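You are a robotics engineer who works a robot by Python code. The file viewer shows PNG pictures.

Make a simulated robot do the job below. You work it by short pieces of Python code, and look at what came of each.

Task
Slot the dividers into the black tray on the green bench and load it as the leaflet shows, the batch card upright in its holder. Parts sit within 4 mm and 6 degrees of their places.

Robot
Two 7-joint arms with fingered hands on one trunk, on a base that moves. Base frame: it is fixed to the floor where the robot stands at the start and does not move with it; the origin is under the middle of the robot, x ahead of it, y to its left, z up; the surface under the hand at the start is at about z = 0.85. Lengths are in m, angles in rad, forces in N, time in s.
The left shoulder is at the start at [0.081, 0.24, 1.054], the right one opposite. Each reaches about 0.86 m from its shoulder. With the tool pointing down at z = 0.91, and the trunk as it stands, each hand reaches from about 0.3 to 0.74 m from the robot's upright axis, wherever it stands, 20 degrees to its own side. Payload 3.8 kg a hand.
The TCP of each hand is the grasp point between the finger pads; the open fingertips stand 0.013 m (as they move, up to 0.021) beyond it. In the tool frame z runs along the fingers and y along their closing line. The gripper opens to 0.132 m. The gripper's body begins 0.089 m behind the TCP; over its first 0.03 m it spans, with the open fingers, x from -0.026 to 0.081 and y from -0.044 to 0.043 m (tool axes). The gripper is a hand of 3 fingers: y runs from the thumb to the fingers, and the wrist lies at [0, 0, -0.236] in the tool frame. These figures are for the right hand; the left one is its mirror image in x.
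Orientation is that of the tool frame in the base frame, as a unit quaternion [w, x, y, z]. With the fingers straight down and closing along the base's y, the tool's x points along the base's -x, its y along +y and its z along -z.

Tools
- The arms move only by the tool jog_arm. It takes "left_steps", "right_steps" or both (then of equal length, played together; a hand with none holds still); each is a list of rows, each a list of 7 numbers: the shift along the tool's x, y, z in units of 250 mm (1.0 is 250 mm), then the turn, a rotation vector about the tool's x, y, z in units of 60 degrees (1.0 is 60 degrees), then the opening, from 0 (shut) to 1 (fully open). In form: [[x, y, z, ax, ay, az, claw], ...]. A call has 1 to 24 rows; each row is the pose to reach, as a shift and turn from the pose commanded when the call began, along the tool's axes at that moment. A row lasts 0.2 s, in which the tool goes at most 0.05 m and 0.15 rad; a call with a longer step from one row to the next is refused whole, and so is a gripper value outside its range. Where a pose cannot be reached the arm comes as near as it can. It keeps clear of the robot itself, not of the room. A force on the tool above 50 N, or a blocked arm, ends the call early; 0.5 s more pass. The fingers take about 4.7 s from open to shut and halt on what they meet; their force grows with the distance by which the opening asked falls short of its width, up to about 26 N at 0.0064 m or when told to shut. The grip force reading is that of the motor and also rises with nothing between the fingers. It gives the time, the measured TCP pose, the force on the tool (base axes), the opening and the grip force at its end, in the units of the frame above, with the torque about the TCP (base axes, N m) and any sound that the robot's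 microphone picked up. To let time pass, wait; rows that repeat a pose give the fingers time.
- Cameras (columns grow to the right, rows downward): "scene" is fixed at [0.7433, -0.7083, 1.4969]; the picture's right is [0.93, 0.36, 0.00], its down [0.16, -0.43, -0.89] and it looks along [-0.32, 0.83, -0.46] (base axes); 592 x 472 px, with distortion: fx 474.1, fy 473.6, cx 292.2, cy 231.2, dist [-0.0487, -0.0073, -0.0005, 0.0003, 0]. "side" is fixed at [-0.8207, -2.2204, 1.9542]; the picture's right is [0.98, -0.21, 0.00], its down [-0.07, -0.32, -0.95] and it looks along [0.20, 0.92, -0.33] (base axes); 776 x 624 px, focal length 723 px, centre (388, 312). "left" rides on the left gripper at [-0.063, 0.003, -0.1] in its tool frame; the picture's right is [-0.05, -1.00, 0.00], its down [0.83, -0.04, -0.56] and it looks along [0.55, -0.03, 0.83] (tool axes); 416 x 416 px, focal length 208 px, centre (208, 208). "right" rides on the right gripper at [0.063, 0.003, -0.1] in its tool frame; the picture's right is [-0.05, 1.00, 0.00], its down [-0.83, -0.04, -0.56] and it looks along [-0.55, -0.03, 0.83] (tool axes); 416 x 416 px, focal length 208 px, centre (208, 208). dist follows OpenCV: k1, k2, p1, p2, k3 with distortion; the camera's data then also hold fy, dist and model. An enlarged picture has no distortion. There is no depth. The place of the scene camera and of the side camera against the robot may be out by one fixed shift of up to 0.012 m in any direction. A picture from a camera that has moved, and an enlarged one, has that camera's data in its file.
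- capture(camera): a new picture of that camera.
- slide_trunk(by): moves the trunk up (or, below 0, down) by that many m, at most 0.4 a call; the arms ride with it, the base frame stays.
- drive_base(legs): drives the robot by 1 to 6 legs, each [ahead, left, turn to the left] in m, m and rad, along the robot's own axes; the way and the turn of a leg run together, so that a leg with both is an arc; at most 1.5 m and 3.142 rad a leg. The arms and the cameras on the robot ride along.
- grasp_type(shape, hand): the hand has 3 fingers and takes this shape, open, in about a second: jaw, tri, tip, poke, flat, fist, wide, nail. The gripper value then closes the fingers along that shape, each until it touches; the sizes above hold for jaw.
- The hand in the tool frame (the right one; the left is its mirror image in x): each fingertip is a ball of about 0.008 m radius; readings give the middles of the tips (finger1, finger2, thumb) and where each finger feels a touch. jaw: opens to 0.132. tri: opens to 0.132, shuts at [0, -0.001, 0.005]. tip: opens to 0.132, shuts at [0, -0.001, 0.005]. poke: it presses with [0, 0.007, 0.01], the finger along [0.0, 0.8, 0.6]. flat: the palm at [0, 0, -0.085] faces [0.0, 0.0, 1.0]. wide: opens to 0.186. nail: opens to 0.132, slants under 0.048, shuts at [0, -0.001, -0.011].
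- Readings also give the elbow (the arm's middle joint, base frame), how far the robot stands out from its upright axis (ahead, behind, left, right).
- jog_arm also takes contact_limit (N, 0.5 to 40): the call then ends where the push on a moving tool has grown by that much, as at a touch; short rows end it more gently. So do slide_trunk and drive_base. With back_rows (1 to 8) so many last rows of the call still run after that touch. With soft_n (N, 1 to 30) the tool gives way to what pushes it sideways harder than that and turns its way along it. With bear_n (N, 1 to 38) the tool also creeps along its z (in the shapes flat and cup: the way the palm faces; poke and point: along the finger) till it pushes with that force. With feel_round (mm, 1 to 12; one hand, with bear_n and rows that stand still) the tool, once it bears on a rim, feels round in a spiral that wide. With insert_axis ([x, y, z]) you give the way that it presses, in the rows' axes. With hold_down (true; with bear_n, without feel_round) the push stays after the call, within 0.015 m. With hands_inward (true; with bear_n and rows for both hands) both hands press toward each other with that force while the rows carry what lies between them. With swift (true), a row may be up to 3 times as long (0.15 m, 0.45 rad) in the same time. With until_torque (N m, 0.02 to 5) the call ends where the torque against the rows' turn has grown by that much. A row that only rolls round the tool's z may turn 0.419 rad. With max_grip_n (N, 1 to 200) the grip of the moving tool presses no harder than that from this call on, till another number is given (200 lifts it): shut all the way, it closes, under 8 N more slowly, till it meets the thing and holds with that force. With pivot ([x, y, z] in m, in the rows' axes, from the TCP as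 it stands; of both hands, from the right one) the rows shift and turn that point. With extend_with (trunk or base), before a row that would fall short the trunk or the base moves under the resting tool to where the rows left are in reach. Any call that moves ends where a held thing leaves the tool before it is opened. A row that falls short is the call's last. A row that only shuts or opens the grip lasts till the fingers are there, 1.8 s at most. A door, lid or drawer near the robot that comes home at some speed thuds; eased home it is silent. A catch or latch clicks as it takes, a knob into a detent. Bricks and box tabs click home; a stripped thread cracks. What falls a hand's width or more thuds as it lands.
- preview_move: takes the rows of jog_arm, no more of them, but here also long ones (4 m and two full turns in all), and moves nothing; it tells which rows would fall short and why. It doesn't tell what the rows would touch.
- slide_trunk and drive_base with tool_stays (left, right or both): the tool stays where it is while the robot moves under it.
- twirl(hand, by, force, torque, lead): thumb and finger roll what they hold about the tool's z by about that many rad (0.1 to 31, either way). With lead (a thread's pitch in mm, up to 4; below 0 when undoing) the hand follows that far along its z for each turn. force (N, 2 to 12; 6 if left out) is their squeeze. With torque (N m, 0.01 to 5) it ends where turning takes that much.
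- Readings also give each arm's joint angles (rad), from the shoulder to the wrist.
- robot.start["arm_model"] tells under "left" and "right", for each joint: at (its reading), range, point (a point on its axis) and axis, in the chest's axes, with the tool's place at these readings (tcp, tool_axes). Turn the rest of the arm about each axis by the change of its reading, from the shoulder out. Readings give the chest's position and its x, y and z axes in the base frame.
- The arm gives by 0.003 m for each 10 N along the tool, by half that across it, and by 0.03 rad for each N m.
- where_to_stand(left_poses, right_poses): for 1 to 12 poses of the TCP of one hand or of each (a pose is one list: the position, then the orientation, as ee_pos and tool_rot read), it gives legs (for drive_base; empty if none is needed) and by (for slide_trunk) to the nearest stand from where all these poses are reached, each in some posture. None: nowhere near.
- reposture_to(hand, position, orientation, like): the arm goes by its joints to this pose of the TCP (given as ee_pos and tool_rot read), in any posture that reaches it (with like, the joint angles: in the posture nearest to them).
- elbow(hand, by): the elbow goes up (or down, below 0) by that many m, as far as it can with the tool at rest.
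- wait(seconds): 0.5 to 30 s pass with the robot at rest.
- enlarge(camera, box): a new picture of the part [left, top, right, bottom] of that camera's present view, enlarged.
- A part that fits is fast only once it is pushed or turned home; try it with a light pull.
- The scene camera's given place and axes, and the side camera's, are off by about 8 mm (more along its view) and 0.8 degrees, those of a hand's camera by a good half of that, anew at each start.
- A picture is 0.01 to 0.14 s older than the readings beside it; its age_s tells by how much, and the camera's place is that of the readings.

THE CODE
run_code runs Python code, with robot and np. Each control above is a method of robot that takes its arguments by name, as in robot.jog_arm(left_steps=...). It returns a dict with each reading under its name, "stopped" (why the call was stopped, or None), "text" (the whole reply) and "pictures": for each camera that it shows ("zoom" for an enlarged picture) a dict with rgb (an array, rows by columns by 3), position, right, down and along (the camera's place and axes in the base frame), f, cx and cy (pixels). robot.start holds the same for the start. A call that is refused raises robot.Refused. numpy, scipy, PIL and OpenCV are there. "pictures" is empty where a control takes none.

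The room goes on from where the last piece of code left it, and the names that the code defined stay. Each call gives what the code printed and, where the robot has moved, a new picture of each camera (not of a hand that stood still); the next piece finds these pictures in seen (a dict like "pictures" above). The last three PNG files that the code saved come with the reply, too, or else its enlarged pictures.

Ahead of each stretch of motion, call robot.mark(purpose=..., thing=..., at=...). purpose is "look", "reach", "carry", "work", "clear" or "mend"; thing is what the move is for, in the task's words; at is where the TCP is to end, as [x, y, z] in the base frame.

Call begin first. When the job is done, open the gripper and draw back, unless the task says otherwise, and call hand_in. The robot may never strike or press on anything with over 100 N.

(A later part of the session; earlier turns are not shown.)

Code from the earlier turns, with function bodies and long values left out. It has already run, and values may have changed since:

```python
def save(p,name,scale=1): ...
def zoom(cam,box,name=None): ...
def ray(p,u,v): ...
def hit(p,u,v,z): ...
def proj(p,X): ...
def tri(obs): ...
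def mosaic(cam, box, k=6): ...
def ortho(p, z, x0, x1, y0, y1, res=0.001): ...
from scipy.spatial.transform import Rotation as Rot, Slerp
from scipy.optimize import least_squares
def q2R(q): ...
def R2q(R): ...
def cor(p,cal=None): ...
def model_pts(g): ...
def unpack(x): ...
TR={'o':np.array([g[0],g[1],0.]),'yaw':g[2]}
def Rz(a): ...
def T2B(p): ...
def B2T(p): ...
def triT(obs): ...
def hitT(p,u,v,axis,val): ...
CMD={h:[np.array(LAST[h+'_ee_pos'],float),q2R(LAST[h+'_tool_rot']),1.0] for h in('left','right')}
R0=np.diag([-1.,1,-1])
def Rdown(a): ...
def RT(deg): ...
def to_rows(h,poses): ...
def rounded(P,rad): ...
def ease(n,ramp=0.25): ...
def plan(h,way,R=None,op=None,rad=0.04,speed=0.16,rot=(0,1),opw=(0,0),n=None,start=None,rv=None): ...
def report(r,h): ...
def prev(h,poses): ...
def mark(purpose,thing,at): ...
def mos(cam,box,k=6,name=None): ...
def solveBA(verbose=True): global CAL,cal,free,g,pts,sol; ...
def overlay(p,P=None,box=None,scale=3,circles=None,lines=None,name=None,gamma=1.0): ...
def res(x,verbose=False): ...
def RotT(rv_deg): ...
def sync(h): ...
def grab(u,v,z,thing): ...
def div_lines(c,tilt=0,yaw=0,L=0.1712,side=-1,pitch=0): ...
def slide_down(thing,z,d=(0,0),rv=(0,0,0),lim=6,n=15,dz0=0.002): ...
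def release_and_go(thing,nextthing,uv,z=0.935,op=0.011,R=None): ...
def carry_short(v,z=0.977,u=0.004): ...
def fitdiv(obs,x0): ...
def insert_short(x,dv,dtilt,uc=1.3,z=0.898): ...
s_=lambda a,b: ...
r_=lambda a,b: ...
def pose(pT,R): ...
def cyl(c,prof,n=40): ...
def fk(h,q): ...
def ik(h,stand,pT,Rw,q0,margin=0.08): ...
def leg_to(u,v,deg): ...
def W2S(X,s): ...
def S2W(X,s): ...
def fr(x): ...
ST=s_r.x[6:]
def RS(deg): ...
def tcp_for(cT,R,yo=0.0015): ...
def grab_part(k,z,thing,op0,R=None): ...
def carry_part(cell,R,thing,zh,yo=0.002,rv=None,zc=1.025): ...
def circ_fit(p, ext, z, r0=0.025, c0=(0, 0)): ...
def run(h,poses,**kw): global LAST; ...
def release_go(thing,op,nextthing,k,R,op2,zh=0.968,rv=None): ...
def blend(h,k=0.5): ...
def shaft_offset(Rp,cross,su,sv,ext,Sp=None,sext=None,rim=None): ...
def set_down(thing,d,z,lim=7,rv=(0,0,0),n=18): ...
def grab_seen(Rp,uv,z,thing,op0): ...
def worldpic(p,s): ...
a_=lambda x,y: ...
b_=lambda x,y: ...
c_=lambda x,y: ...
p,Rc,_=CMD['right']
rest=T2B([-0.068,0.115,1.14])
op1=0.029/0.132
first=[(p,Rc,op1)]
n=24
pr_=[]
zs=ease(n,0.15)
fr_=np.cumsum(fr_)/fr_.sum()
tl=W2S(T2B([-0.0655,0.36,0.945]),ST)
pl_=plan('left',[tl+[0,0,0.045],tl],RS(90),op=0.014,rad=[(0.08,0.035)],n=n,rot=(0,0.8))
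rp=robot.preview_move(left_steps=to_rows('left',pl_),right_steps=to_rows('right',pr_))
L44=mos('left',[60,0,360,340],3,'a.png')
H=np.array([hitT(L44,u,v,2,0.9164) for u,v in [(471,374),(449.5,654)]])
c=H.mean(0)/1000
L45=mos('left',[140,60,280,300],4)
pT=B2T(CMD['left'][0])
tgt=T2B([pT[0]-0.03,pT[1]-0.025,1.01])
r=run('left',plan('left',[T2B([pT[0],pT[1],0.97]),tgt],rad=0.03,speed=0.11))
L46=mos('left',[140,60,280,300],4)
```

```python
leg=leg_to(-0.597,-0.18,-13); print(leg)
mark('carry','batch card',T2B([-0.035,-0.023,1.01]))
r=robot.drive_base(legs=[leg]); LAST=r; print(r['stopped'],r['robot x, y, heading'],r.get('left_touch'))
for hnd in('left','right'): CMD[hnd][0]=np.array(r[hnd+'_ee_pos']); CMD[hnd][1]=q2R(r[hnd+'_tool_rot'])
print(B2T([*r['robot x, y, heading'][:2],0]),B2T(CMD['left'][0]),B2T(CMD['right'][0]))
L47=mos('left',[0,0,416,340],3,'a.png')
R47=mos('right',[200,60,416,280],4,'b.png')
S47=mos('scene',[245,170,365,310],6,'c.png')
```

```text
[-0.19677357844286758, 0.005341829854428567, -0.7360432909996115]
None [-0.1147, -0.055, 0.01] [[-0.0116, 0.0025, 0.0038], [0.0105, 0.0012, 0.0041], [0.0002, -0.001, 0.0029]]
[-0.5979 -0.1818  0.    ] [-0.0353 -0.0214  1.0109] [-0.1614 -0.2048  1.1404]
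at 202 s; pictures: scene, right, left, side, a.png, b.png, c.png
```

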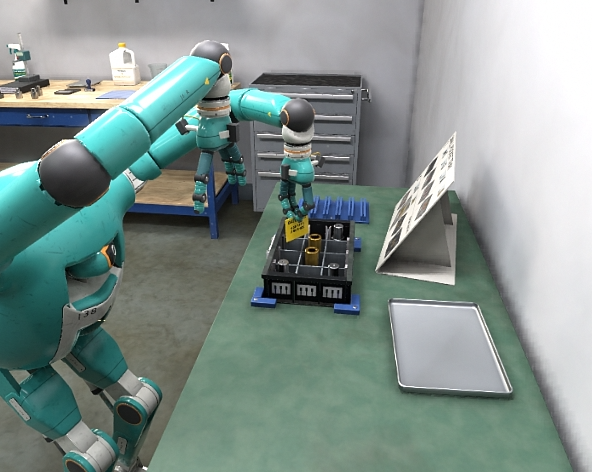

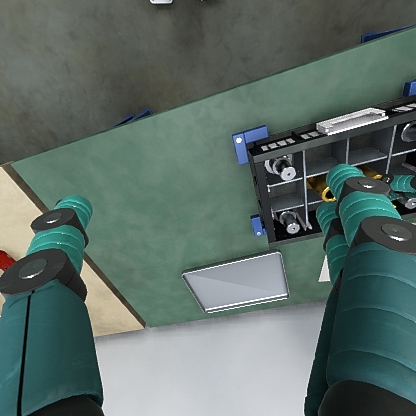

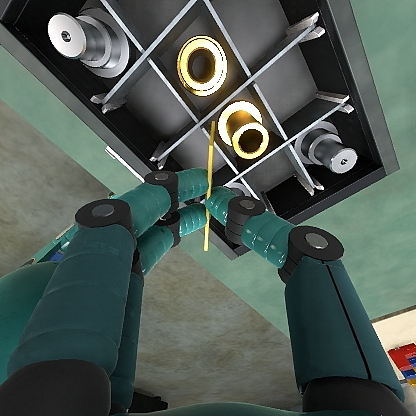

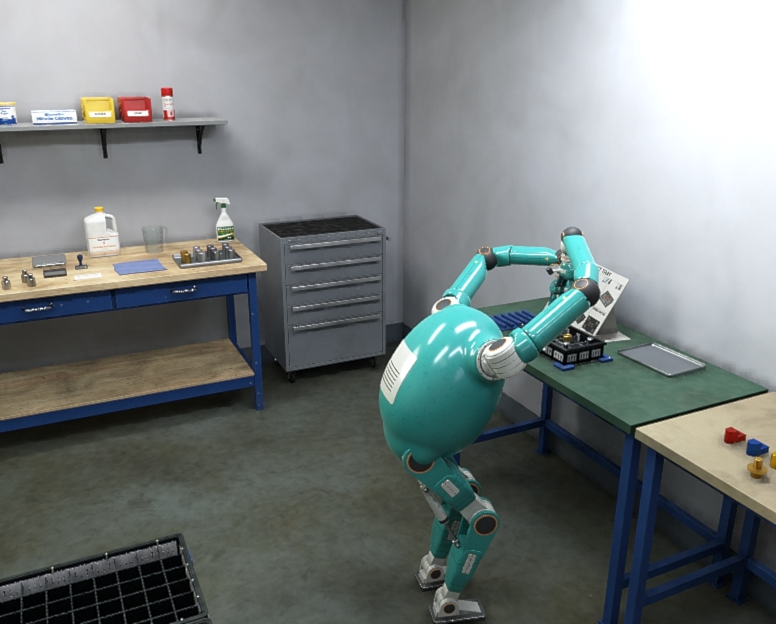

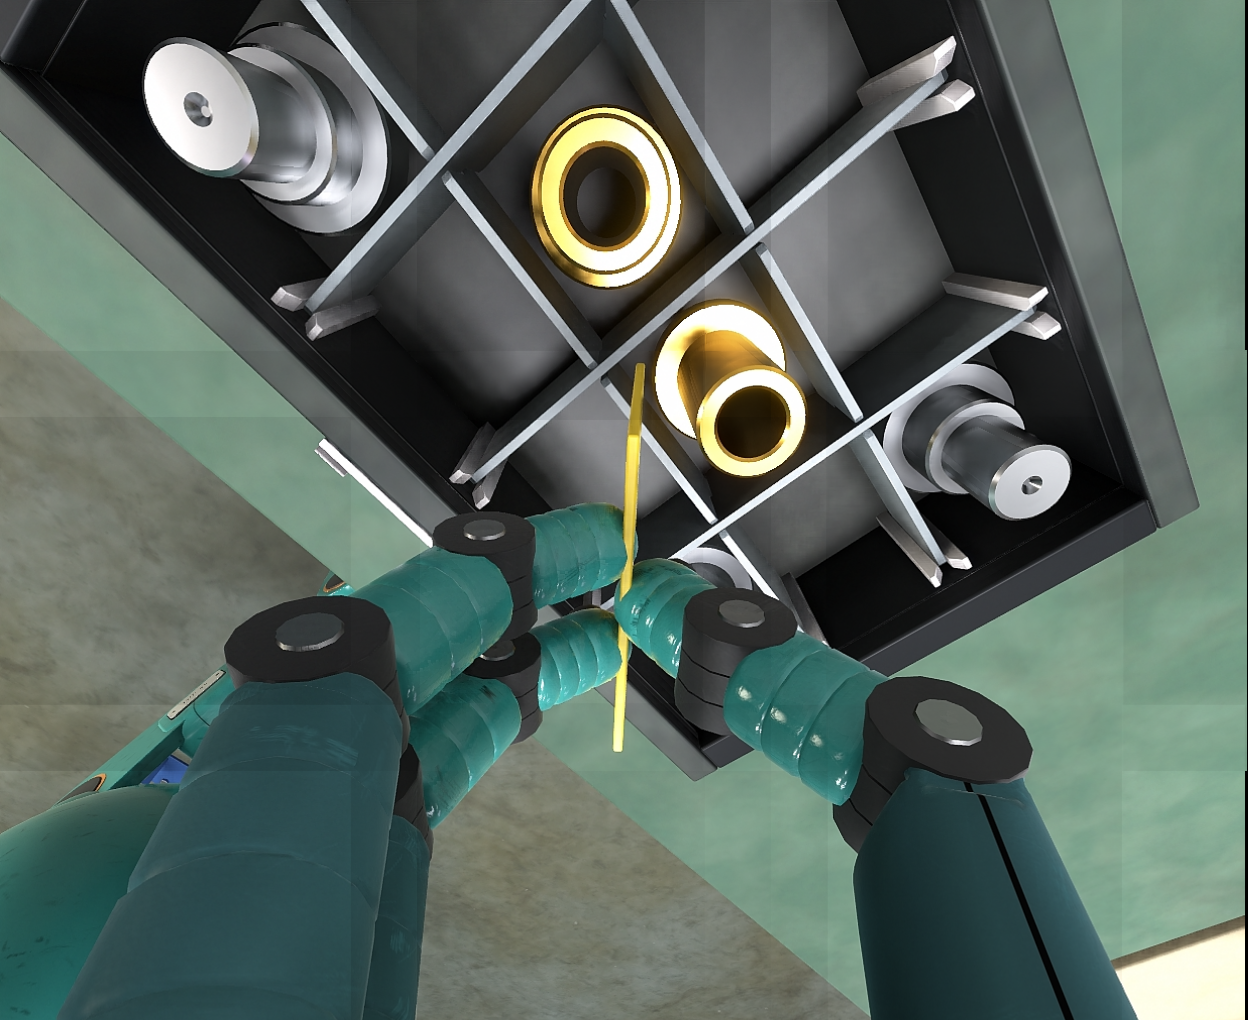

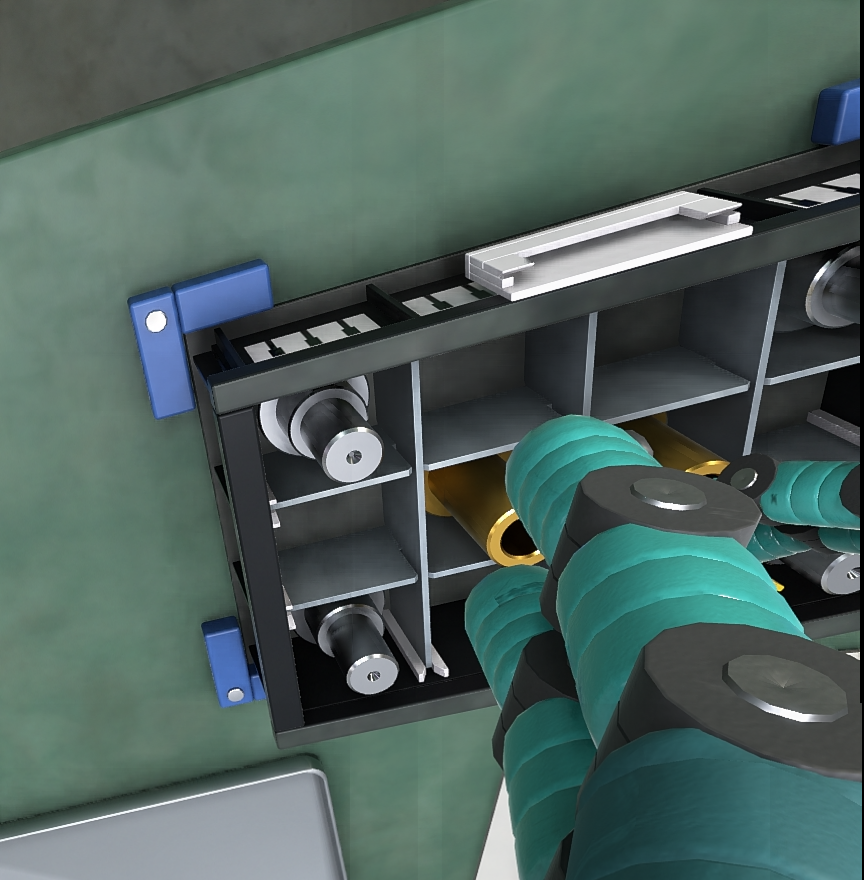

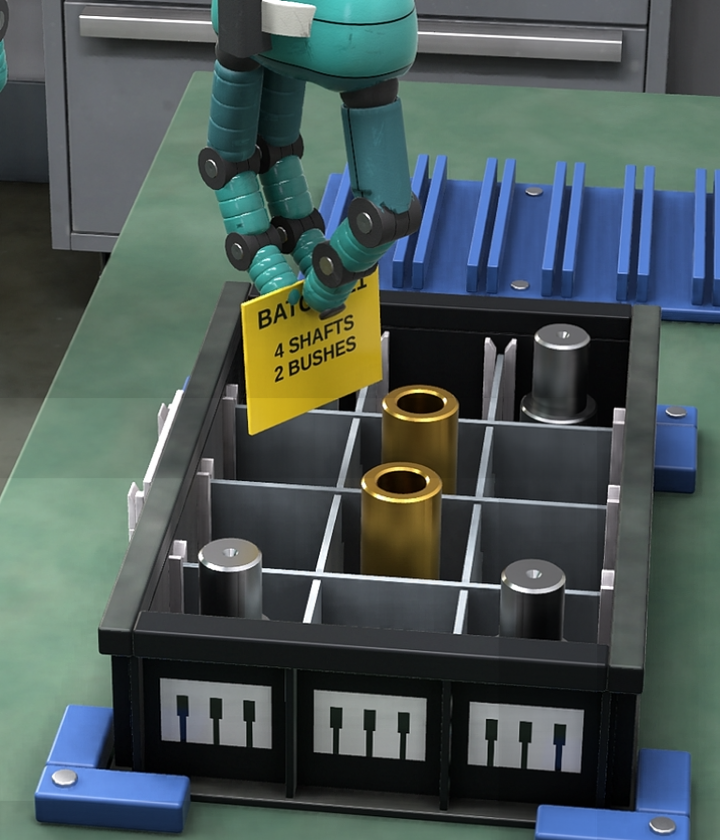

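```python
obs=[(L47,T2B([-0.0277,0.0669,0.904]),440,165),(L47,T2B([-0.0277,-0.0003,0.904]),599,373),(L47,T2B([0.0302,-0.0003,0.904]),756,238),(L47,T2B([0.0302,-0.0676,0.904]),863,426),(L47,T2B([-0.0277,-0.0676,0.904]),718,527),(L47,T2B([-0.1017,0.0405,0.9254]),319,442)]
f=lambda s:np.r_[np.concatenate([proj(cor(p),W2S(X,s))[0]-[u,v] for p,X,u,v in obs]),s[3]/0.001]
s2=least_squares(f,np.zeros(4),x_scale=0.01); ST2=s2.x; print(ST2,s2.fun.round(1))
print('holder in readings',B2T(W2S(T2B([-0.1035,0.00035,0.926]),ST2)))
L47w=worldpic(L47,ST2)
def fitcard(obs,x0,wh=None):
    def f(x):
        Rm=Rot.from_rotvec(np.radians([0,0,x[5]])).as_matrix()@Rot.from_rotvec(np.radians([x[3],x[4],0])).as_matrix(); r=[]
        for p,(a,b,c),u,v,w in obs:
            r+=list((proj(cor(p),T2B((Rm@np.array([a*0.9,b*x[6]/2,-c*x[7]])+x[:3])/1000))[0]-[u,v])*w)
        if wh: r+=[(x[6]-wh[0])*5,(x[7]-wh[1])*5]
        return r
    s=least_squares(f,x0); print(s.x.round(2),s.fun.round(1)); return s.x
xc=fitcard([(L47w,(0,1,0),634,436,1),(L47w,(0,1,1),641,365,1),(L47w,(0,-1,0),617.5,750,1),(S47,(0,-1,0),243,302,1),(S47,(0,-1,1),250,434,1),(S47,(1,1,1),382,380,1)],np.array([-35,-21,1013,0,-4,-42,69,50.]))
print(B2T(S2W(LAST['left_ee_pos'],ST2)), np.degrees(Rot.from_matrix(Rz(-TR['yaw']-ST2[2])@q2R(LAST['left_tool_rot'])@(Rz(np.pi/2)@R0).T).as_rotvec()))
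for k,uv,z in [('nl',(199,109),0.9335),('fr',(1032,485),0.9335),('b1',(606,197),0.9305),('b2',(752,422),0.9305)]: print(k,hitT(L47w,*uv,2,z))
```

```text
[ 0.0008  0.0001 -0.0029 -0.0007] [-1.2  1.1  0.6  0.5  0.5  0.9  0.7 -0.5  0.3 -0.4 -0.7 -1.6 -0.7]
holder in readings [-0.1027  0.0005  0.9253]
[ -36.84  -20.93 1012.28    0.11   -3.58  -41.01   69.09   55.86] [ 0.   0.   0.2 -0.3 -0.2  0.3  0.2  0.4  0.3 -0.4 -0.7  0.3]
[-0.036  -0.0214  1.0116] [ -0.0185  -0.1646 -41.2352]
nl [-56.9 101.1 933.5]
fr [  57.9 -102.   933.5]
b1 [  2.8  33.4 930.5]
b2 [  1.8 -33.9 930.5]
at 202 s; pictures: none, as the robot has not moved
```

```python
sync('left')
def card_move(xc,goal):
    Rm=Rot.from_rotvec(np.radians([0,0,xc[5]])).as_matrix()@Rot.from_rotvec(np.radians([xc[3],xc[4],0])).as_matrix()
    tT=B2T(S2W(LAST['left_ee_pos'],ST2))
    newT=np.array(goal)+Rm.T@(tT-xc[:3]/1000)
    A=Rz(TR['yaw']+ST2[2])
    return A@(newT-tT), A@Rm.T@A.T
dp,dR=card_move(xc,[-0.1043,0.00035,0.987])
tgt=CMD['left'][0]+dp; Rg=dR@CMD['left'][1]
ps=plan('left',[tgt+[0,0,0.018],tgt],Rg,rad=[(0.05,0.016)],speed=0.08,rot=(0,0.9))
r=prev('left',ps+[(tgt-[0,0,0.045],Rg,0)]); assert 'every row' in r['text']
mark('carry','batch card',tgt)
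r=run('left',ps); print(r['left_joint angles'])
L48=mos('left',[170,90,260,270],6,'a.png')
R48=mos('right',[300,95,416,200],6); save(R48,'b.png',1.5)
S48=mos('scene',[250,205,300,270],6); save(S48,'c.png',3)
```

```text
8 every row is in reach
left fingertips at the last pose, as now bent (base frame): [[0.318, 0.245, 0.936], [0.324, 0.221, 0.935], [0.333, 0.236, 0.936]]
t=203.9 stop=None T=[-102.1   -0.2  983.8] cmdT=[-102.6    0.7  985.6] rerr=[-0.17  0.2  -0.17] F_T=[-0.5  0.4  0.2] M_T=[ 0.01 -0.   -0.04] open=0.0001 grip=26.1 {'left_touch': [[-0.0116, 0.0015, 0.0038], [0.0111, 0.0003, 0.0043], [-0.0008, -0.0009, 0.0033]], "left joints allow a turn about the tool's z of": [4.014, -2.094]}
[-0.522, 2.281, 1.264, 1.778, -1.051, 1.6, 0.967]
at 204 s; pictures: scene, left, side, a.png, b.png, c.png
```

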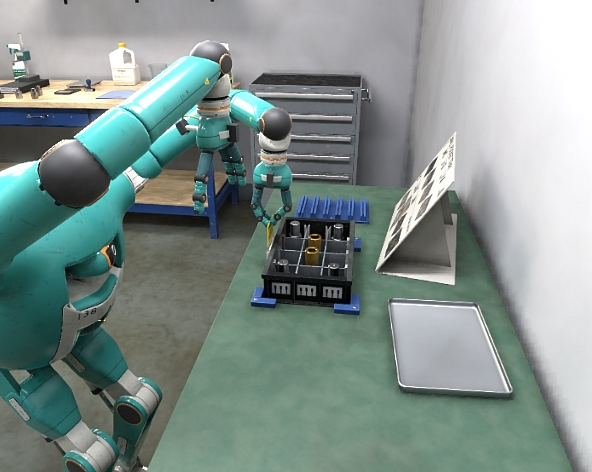

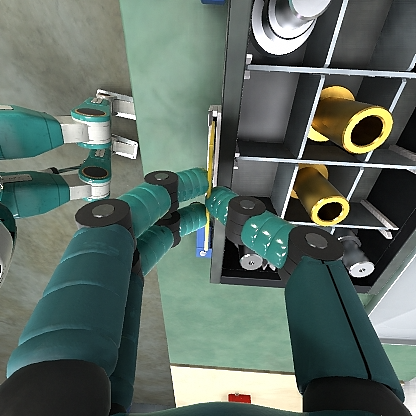

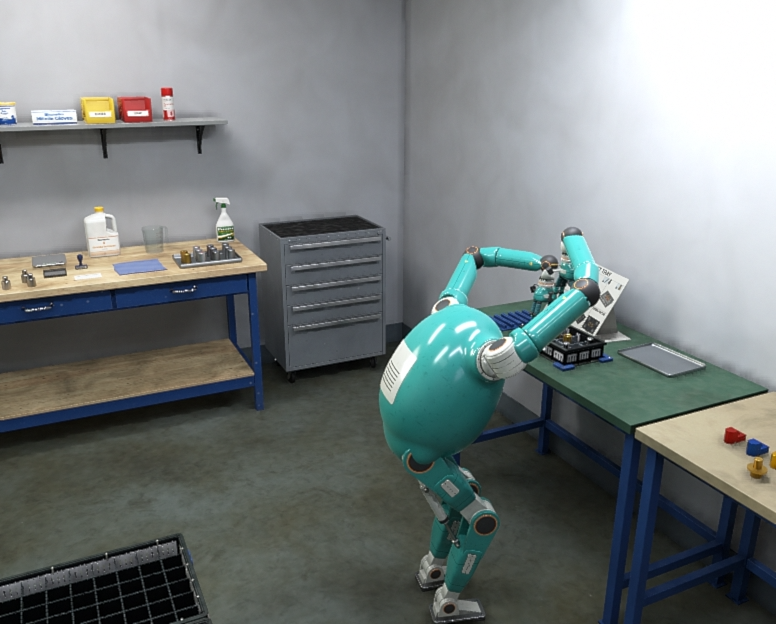

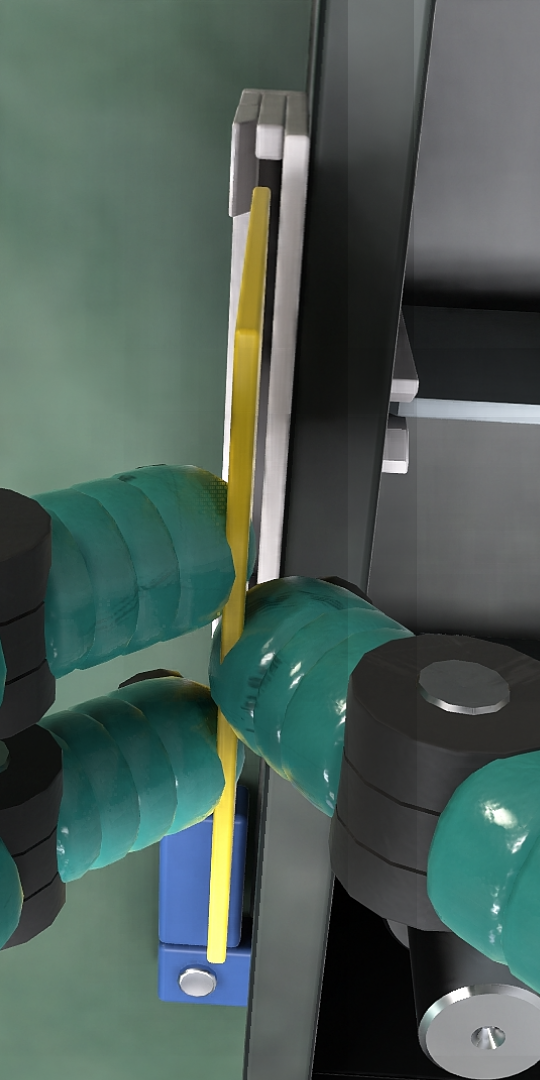

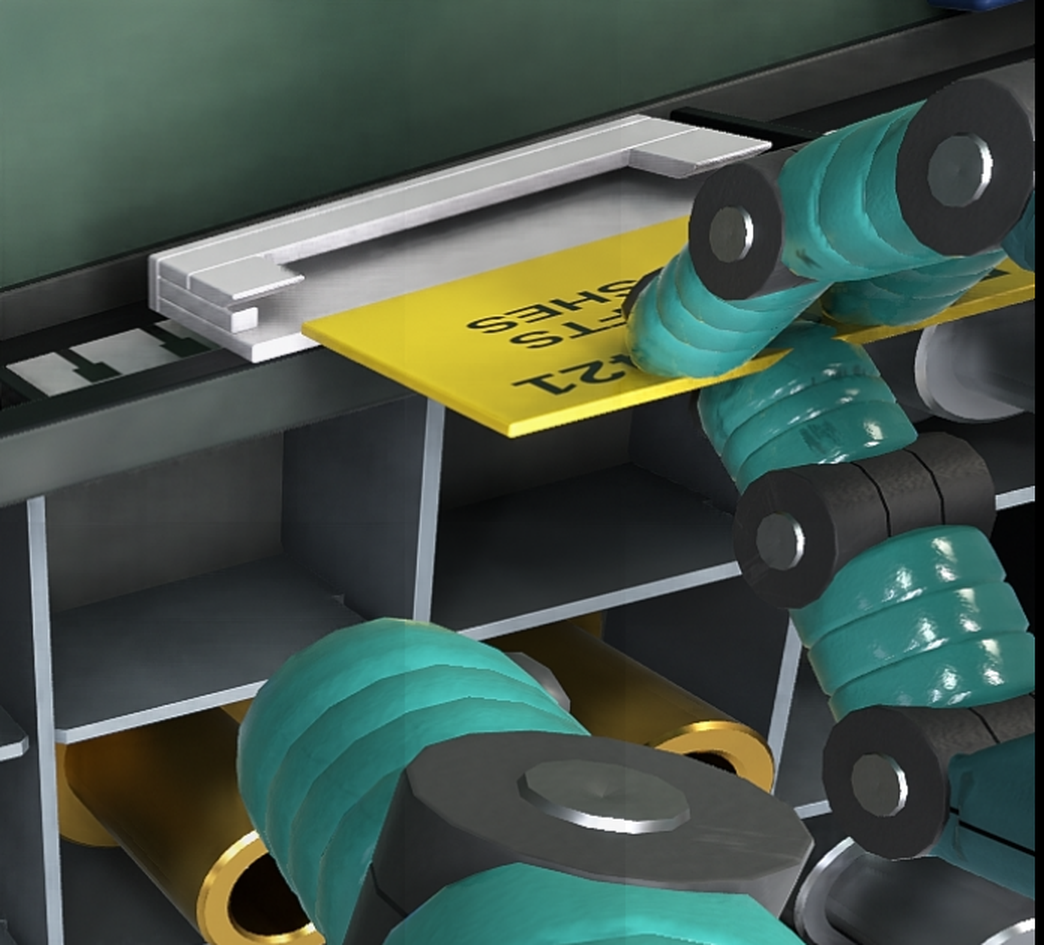

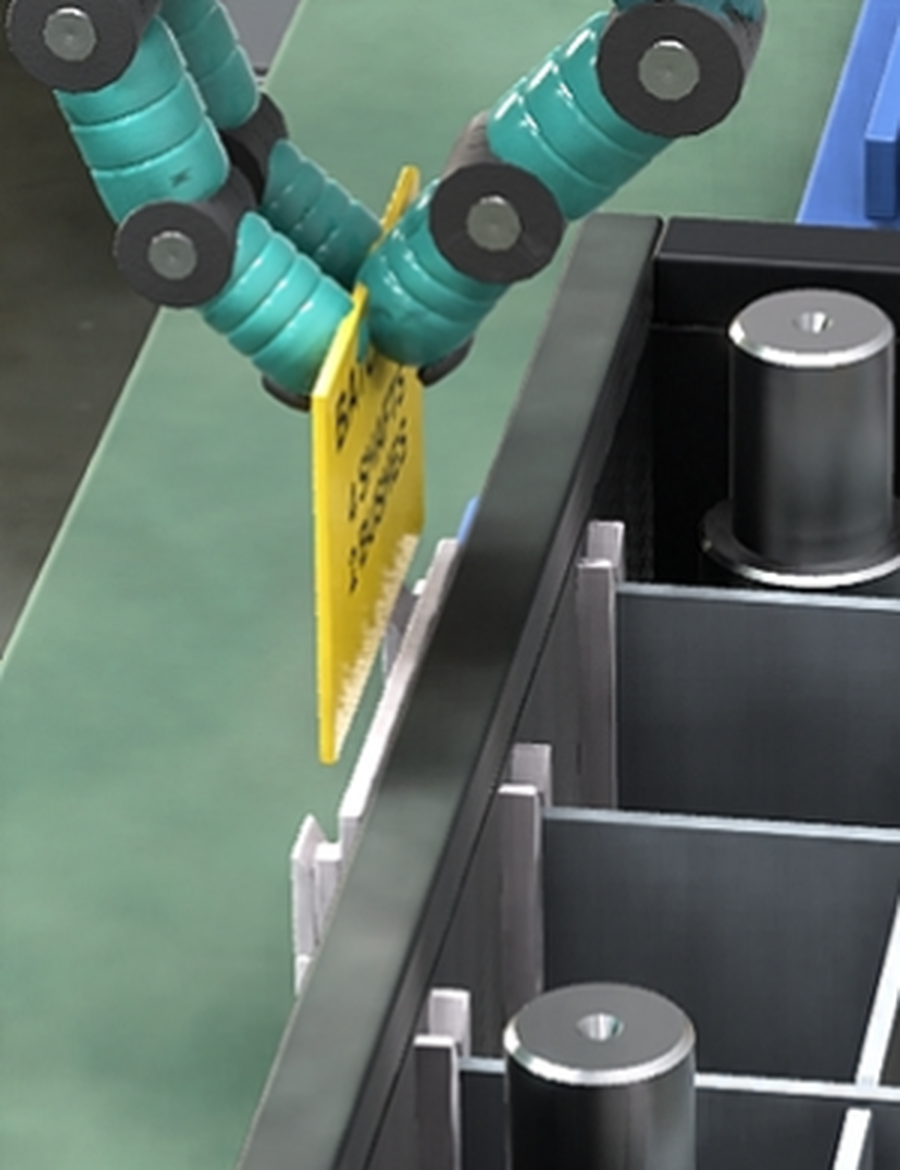

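```python
def anchor(p,marks):
    q=worldpic(p,ST2)
    e=np.mean([np.array(X)-hitT(q,u,v,2,X[2]/1000) for X,u,v in marks],0); print('anchor',e)
    q['position']=q['position']+Rz(TR['yaw'])@e/1000; return q
L48w=anchor(L48,[((-103.5,40.5,918.3),269.5,125),((-103.5,36.5,918.3),268.5,160),((-101.7,40.6,925.4),285,135)])
R48w=anchor(R48,[((-105.1,-35.8,918.3),255/1.5,307/1.5),((-101.8,-39.9,925.4),251/1.5,345/1.5),((-105.2,-39.9,918.3),232/1.5,313/1.5)])
xc=fitcard([(L48w,(0,1,0),247,332,1),(L48w,(0,1,1),261.5,187,1),(L48w,(0,-1,0),216,963,1),(S48,(0,-1,0),321/3,397/3,1),(S48,(0,-1,1),328/3,763/3,1),(S48,(0,1,0),411/3,167/3,1),(R48w,(0,-1,1),303/1.5,327/1.5,1),(R48w,(0,-1,0),510/1.5,431/1.5,1)],np.array([-104,0,987,0,0,0,69,55.]))
print('bottom corners',hitT(L48w,261.5,187,2,(xc[2]-xc[7])/1000),triT([(S48,328/3,763/3),(R48w,303/1.5,327/1.5)]))
```

```text
anchor [0.0333 1.7333 0.    ]
anchor [0.3667 0.3333 0.    ]
[-103.68    0.25  986.73    0.31    0.4     0.03   70.46   55.63] [ 0.5  0.2 -0.8 -0.2 -0.7 -0.8 -0.3 -1.2 -0.1  0.2  0.5 -1.  -0.5  1.6 -0.3  0.2]
bottom corners [-104.    35.7  931.1] (array([-104.2,  -34.4,  930.7]), array([0.1, 0.1]))
at 204 s; pictures: none, as the robot has not moved
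```

```python
z0=B2T(CMD['left'][0])[2]
r=slide_down('batch card',z0-0.042,d=(0.0003,-0.0003),rv=(0,0,0),lim=3,n=14)
L49=mos('left',[170,90,260,270],6,'a.png')
R49=mos('right',[300,95,416,200],6); save(R49,'b.png',1.5)
S49=mos('scene',[250,205,300,270],6); save(S49,'c.png',3)
```

```text
t=207.5 stop=stopped in row 16 (left hand): the force on the tool changed by as much as was asked; the commanded pose now lies on the row's line, as far along as the tool got T=[-101.5    1.4  945.8] cmdT=[-102.3    0.4  943.6] rerr=[-0.08  0.27 -0.17] F_T=[-0.3  0.3  1.5] M_T=[0.03 0.02 0.01] open=0.0001 grip=26.4 {'left_touch': [[-0.0124, 0.002, 0.0037], [0.0108, 0.0008, 0.0034], [-0.0002, -0.0011, 0.0031]], "left joints allow a turn about the tool's z of": [4.014, -2.094], 'stopped in row 16 (left hand)': "the force on the tool changed by as much as was asked; the commanded pose now lies on the row's line, as far along as the tool got"}
at 208 s; pictures: scene, left, side, a.png, b.png, c.png
```

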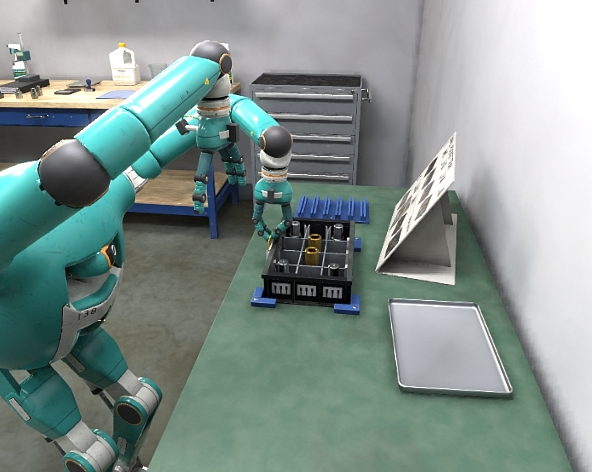

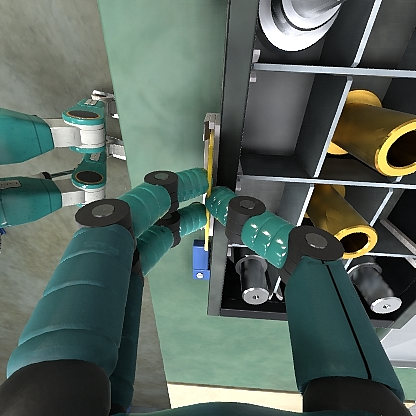

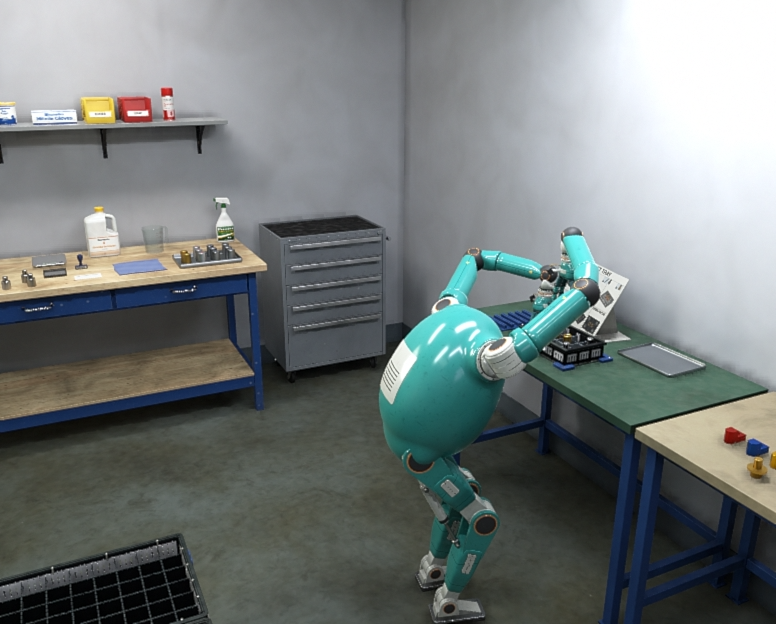

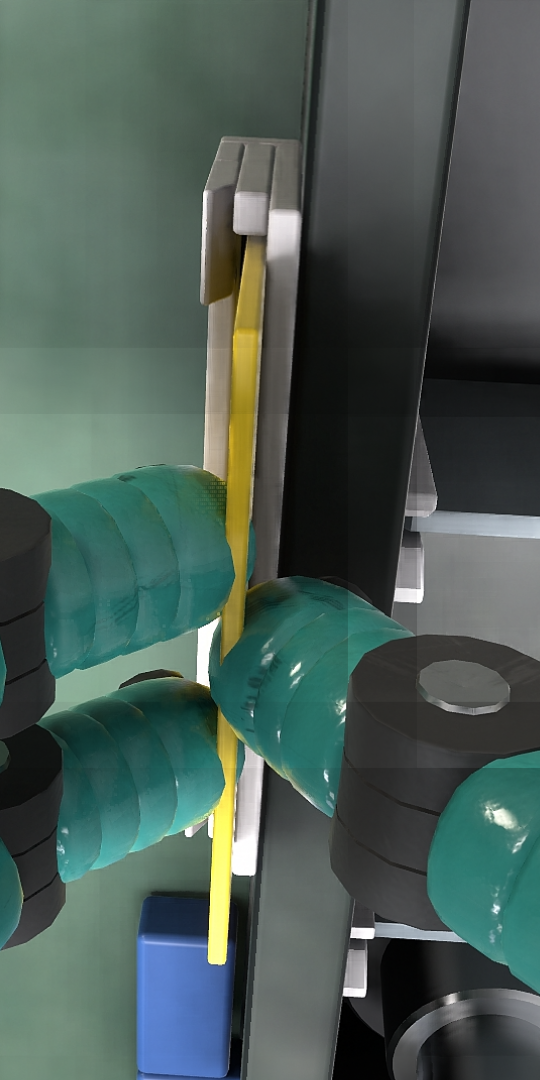

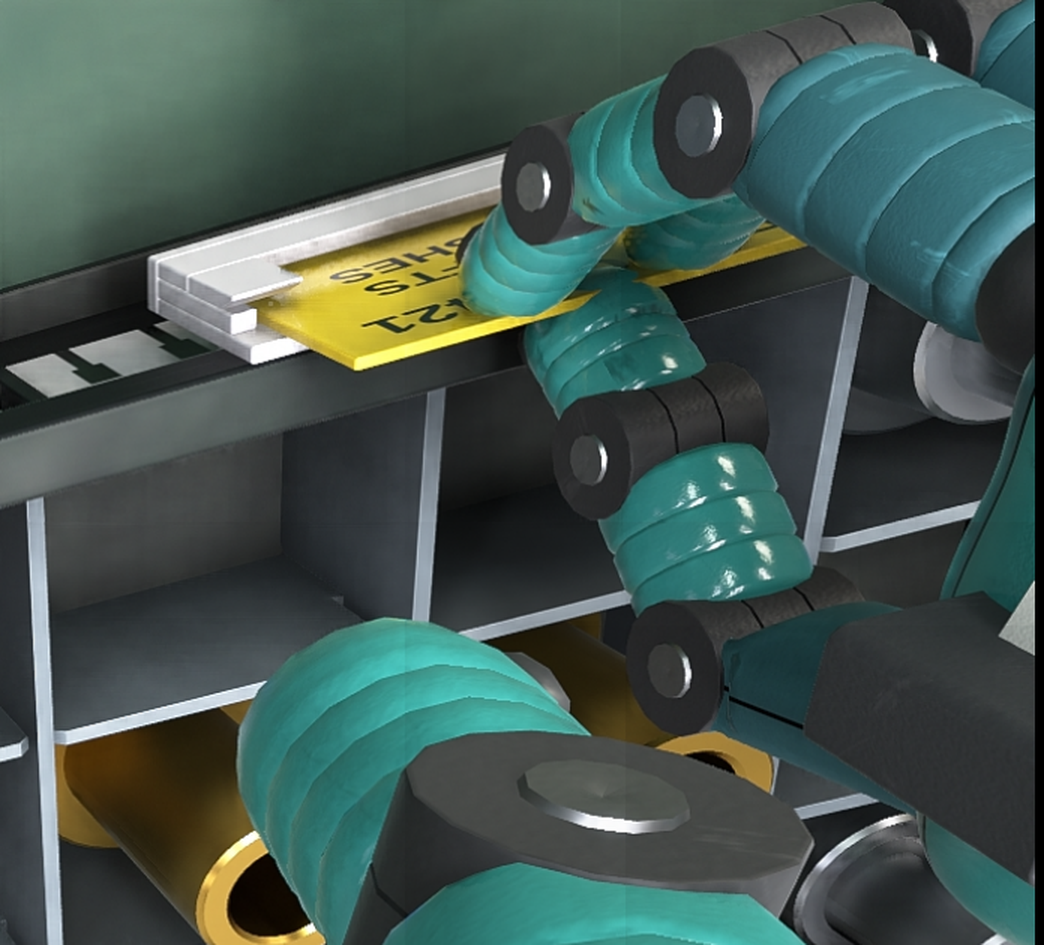

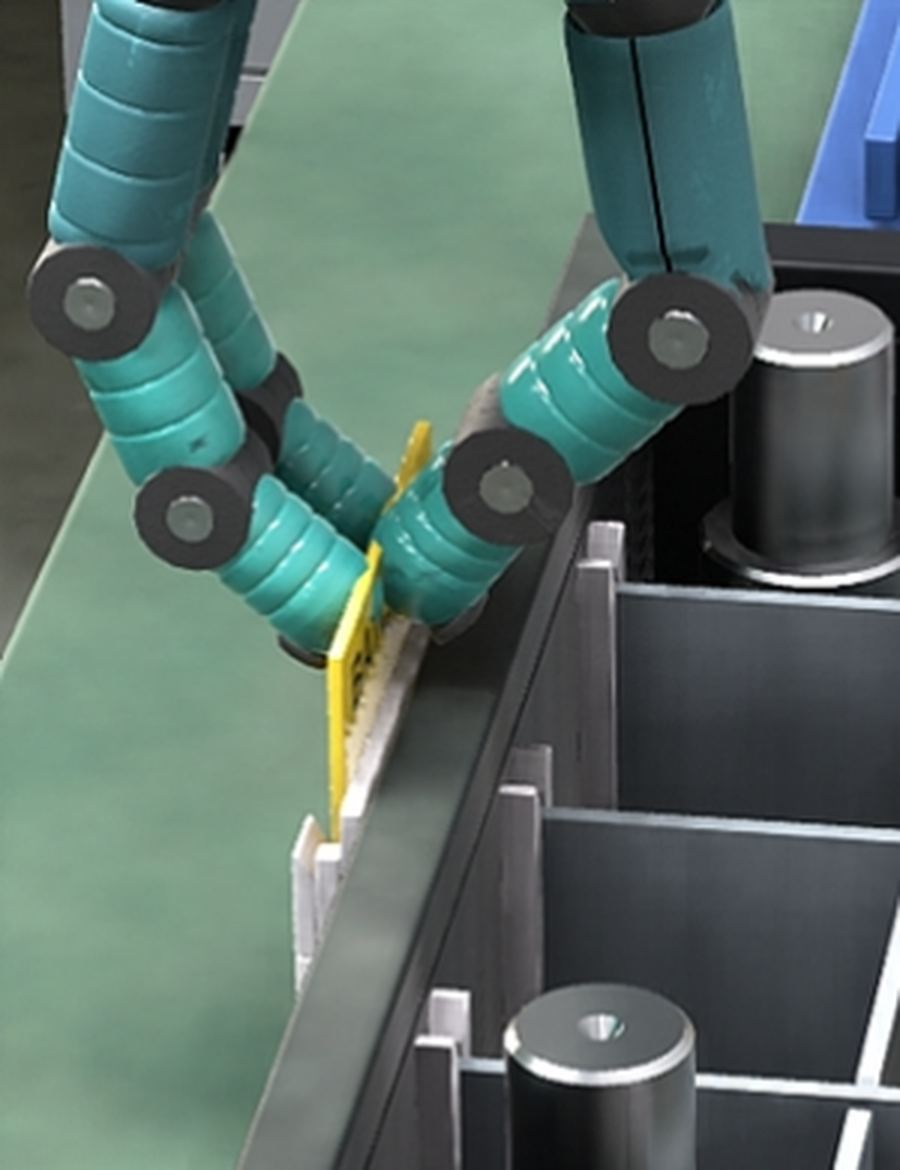

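```python
print('card top',triT([(S49,336/3,657/3),(R48w,353/1.5,364/1.5)]),hitT(S49,424/3,422/3,1,0.0355))
p,Rc,_=CMD['left']; pT=B2T(p)
tgt=T2B([-0.14,0.09,1.1])
mark('clear','batch card',tgt)
run('left',[(p,Rc,0.014/0.132)]); sync('left'); pT=B2T(CMD['left'][0])
r=run('left',plan('left',[T2B([pT[0],pT[1],1.02]),tgt],RT(90),op=0.075,opw=(0.05,0.8),rad=0.04,rot=(0.2,1),speed=0.11))
L50=mos('left',[100,60,416,340],4,'a.png')
R50=mos('right',[230,90,416,260],6,'b.png')
S50=mos('scene',[245,200,370,320],6); save(S50,'c.png',1.5)
```

```text
card top (array([-102.6,  -35. ,  947.3]), array([0.2, 0.2])) [-102.8   35.5  947. ]
t=208.7 stop=None T=[-101.5    1.3  945.5] cmdT=[-101.5    1.4  945.8] rerr=[-0.08  0.27 -0.17] F_T=[ 0.4 -0.1 -0.6] M_T=[ 0.01 -0.    0.  ] open=0.0154 grip=0.0 {'left_mean force': [-0.16, -0.22, 0.47], 'right_mean force': [-0.07, 0.07, -0.08], "left joints allow a turn about the tool's z of": [4.014, -2.094]}
t=211.4 stop=None T=[-140.    89.1 1099.3] cmdT=[-140.   90. 1100.] rerr=[-0.02 -0.16 -0.17] F_T=[ 0.6  0.1 -0.2] M_T=[0.   0.   0.03] open=0.0737 grip=0.0 {"left joints allow a turn about the tool's z of": [3.84, -2.094]}
at 211 s; pictures: scene, left, side, a.png, b.png, c.png
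```

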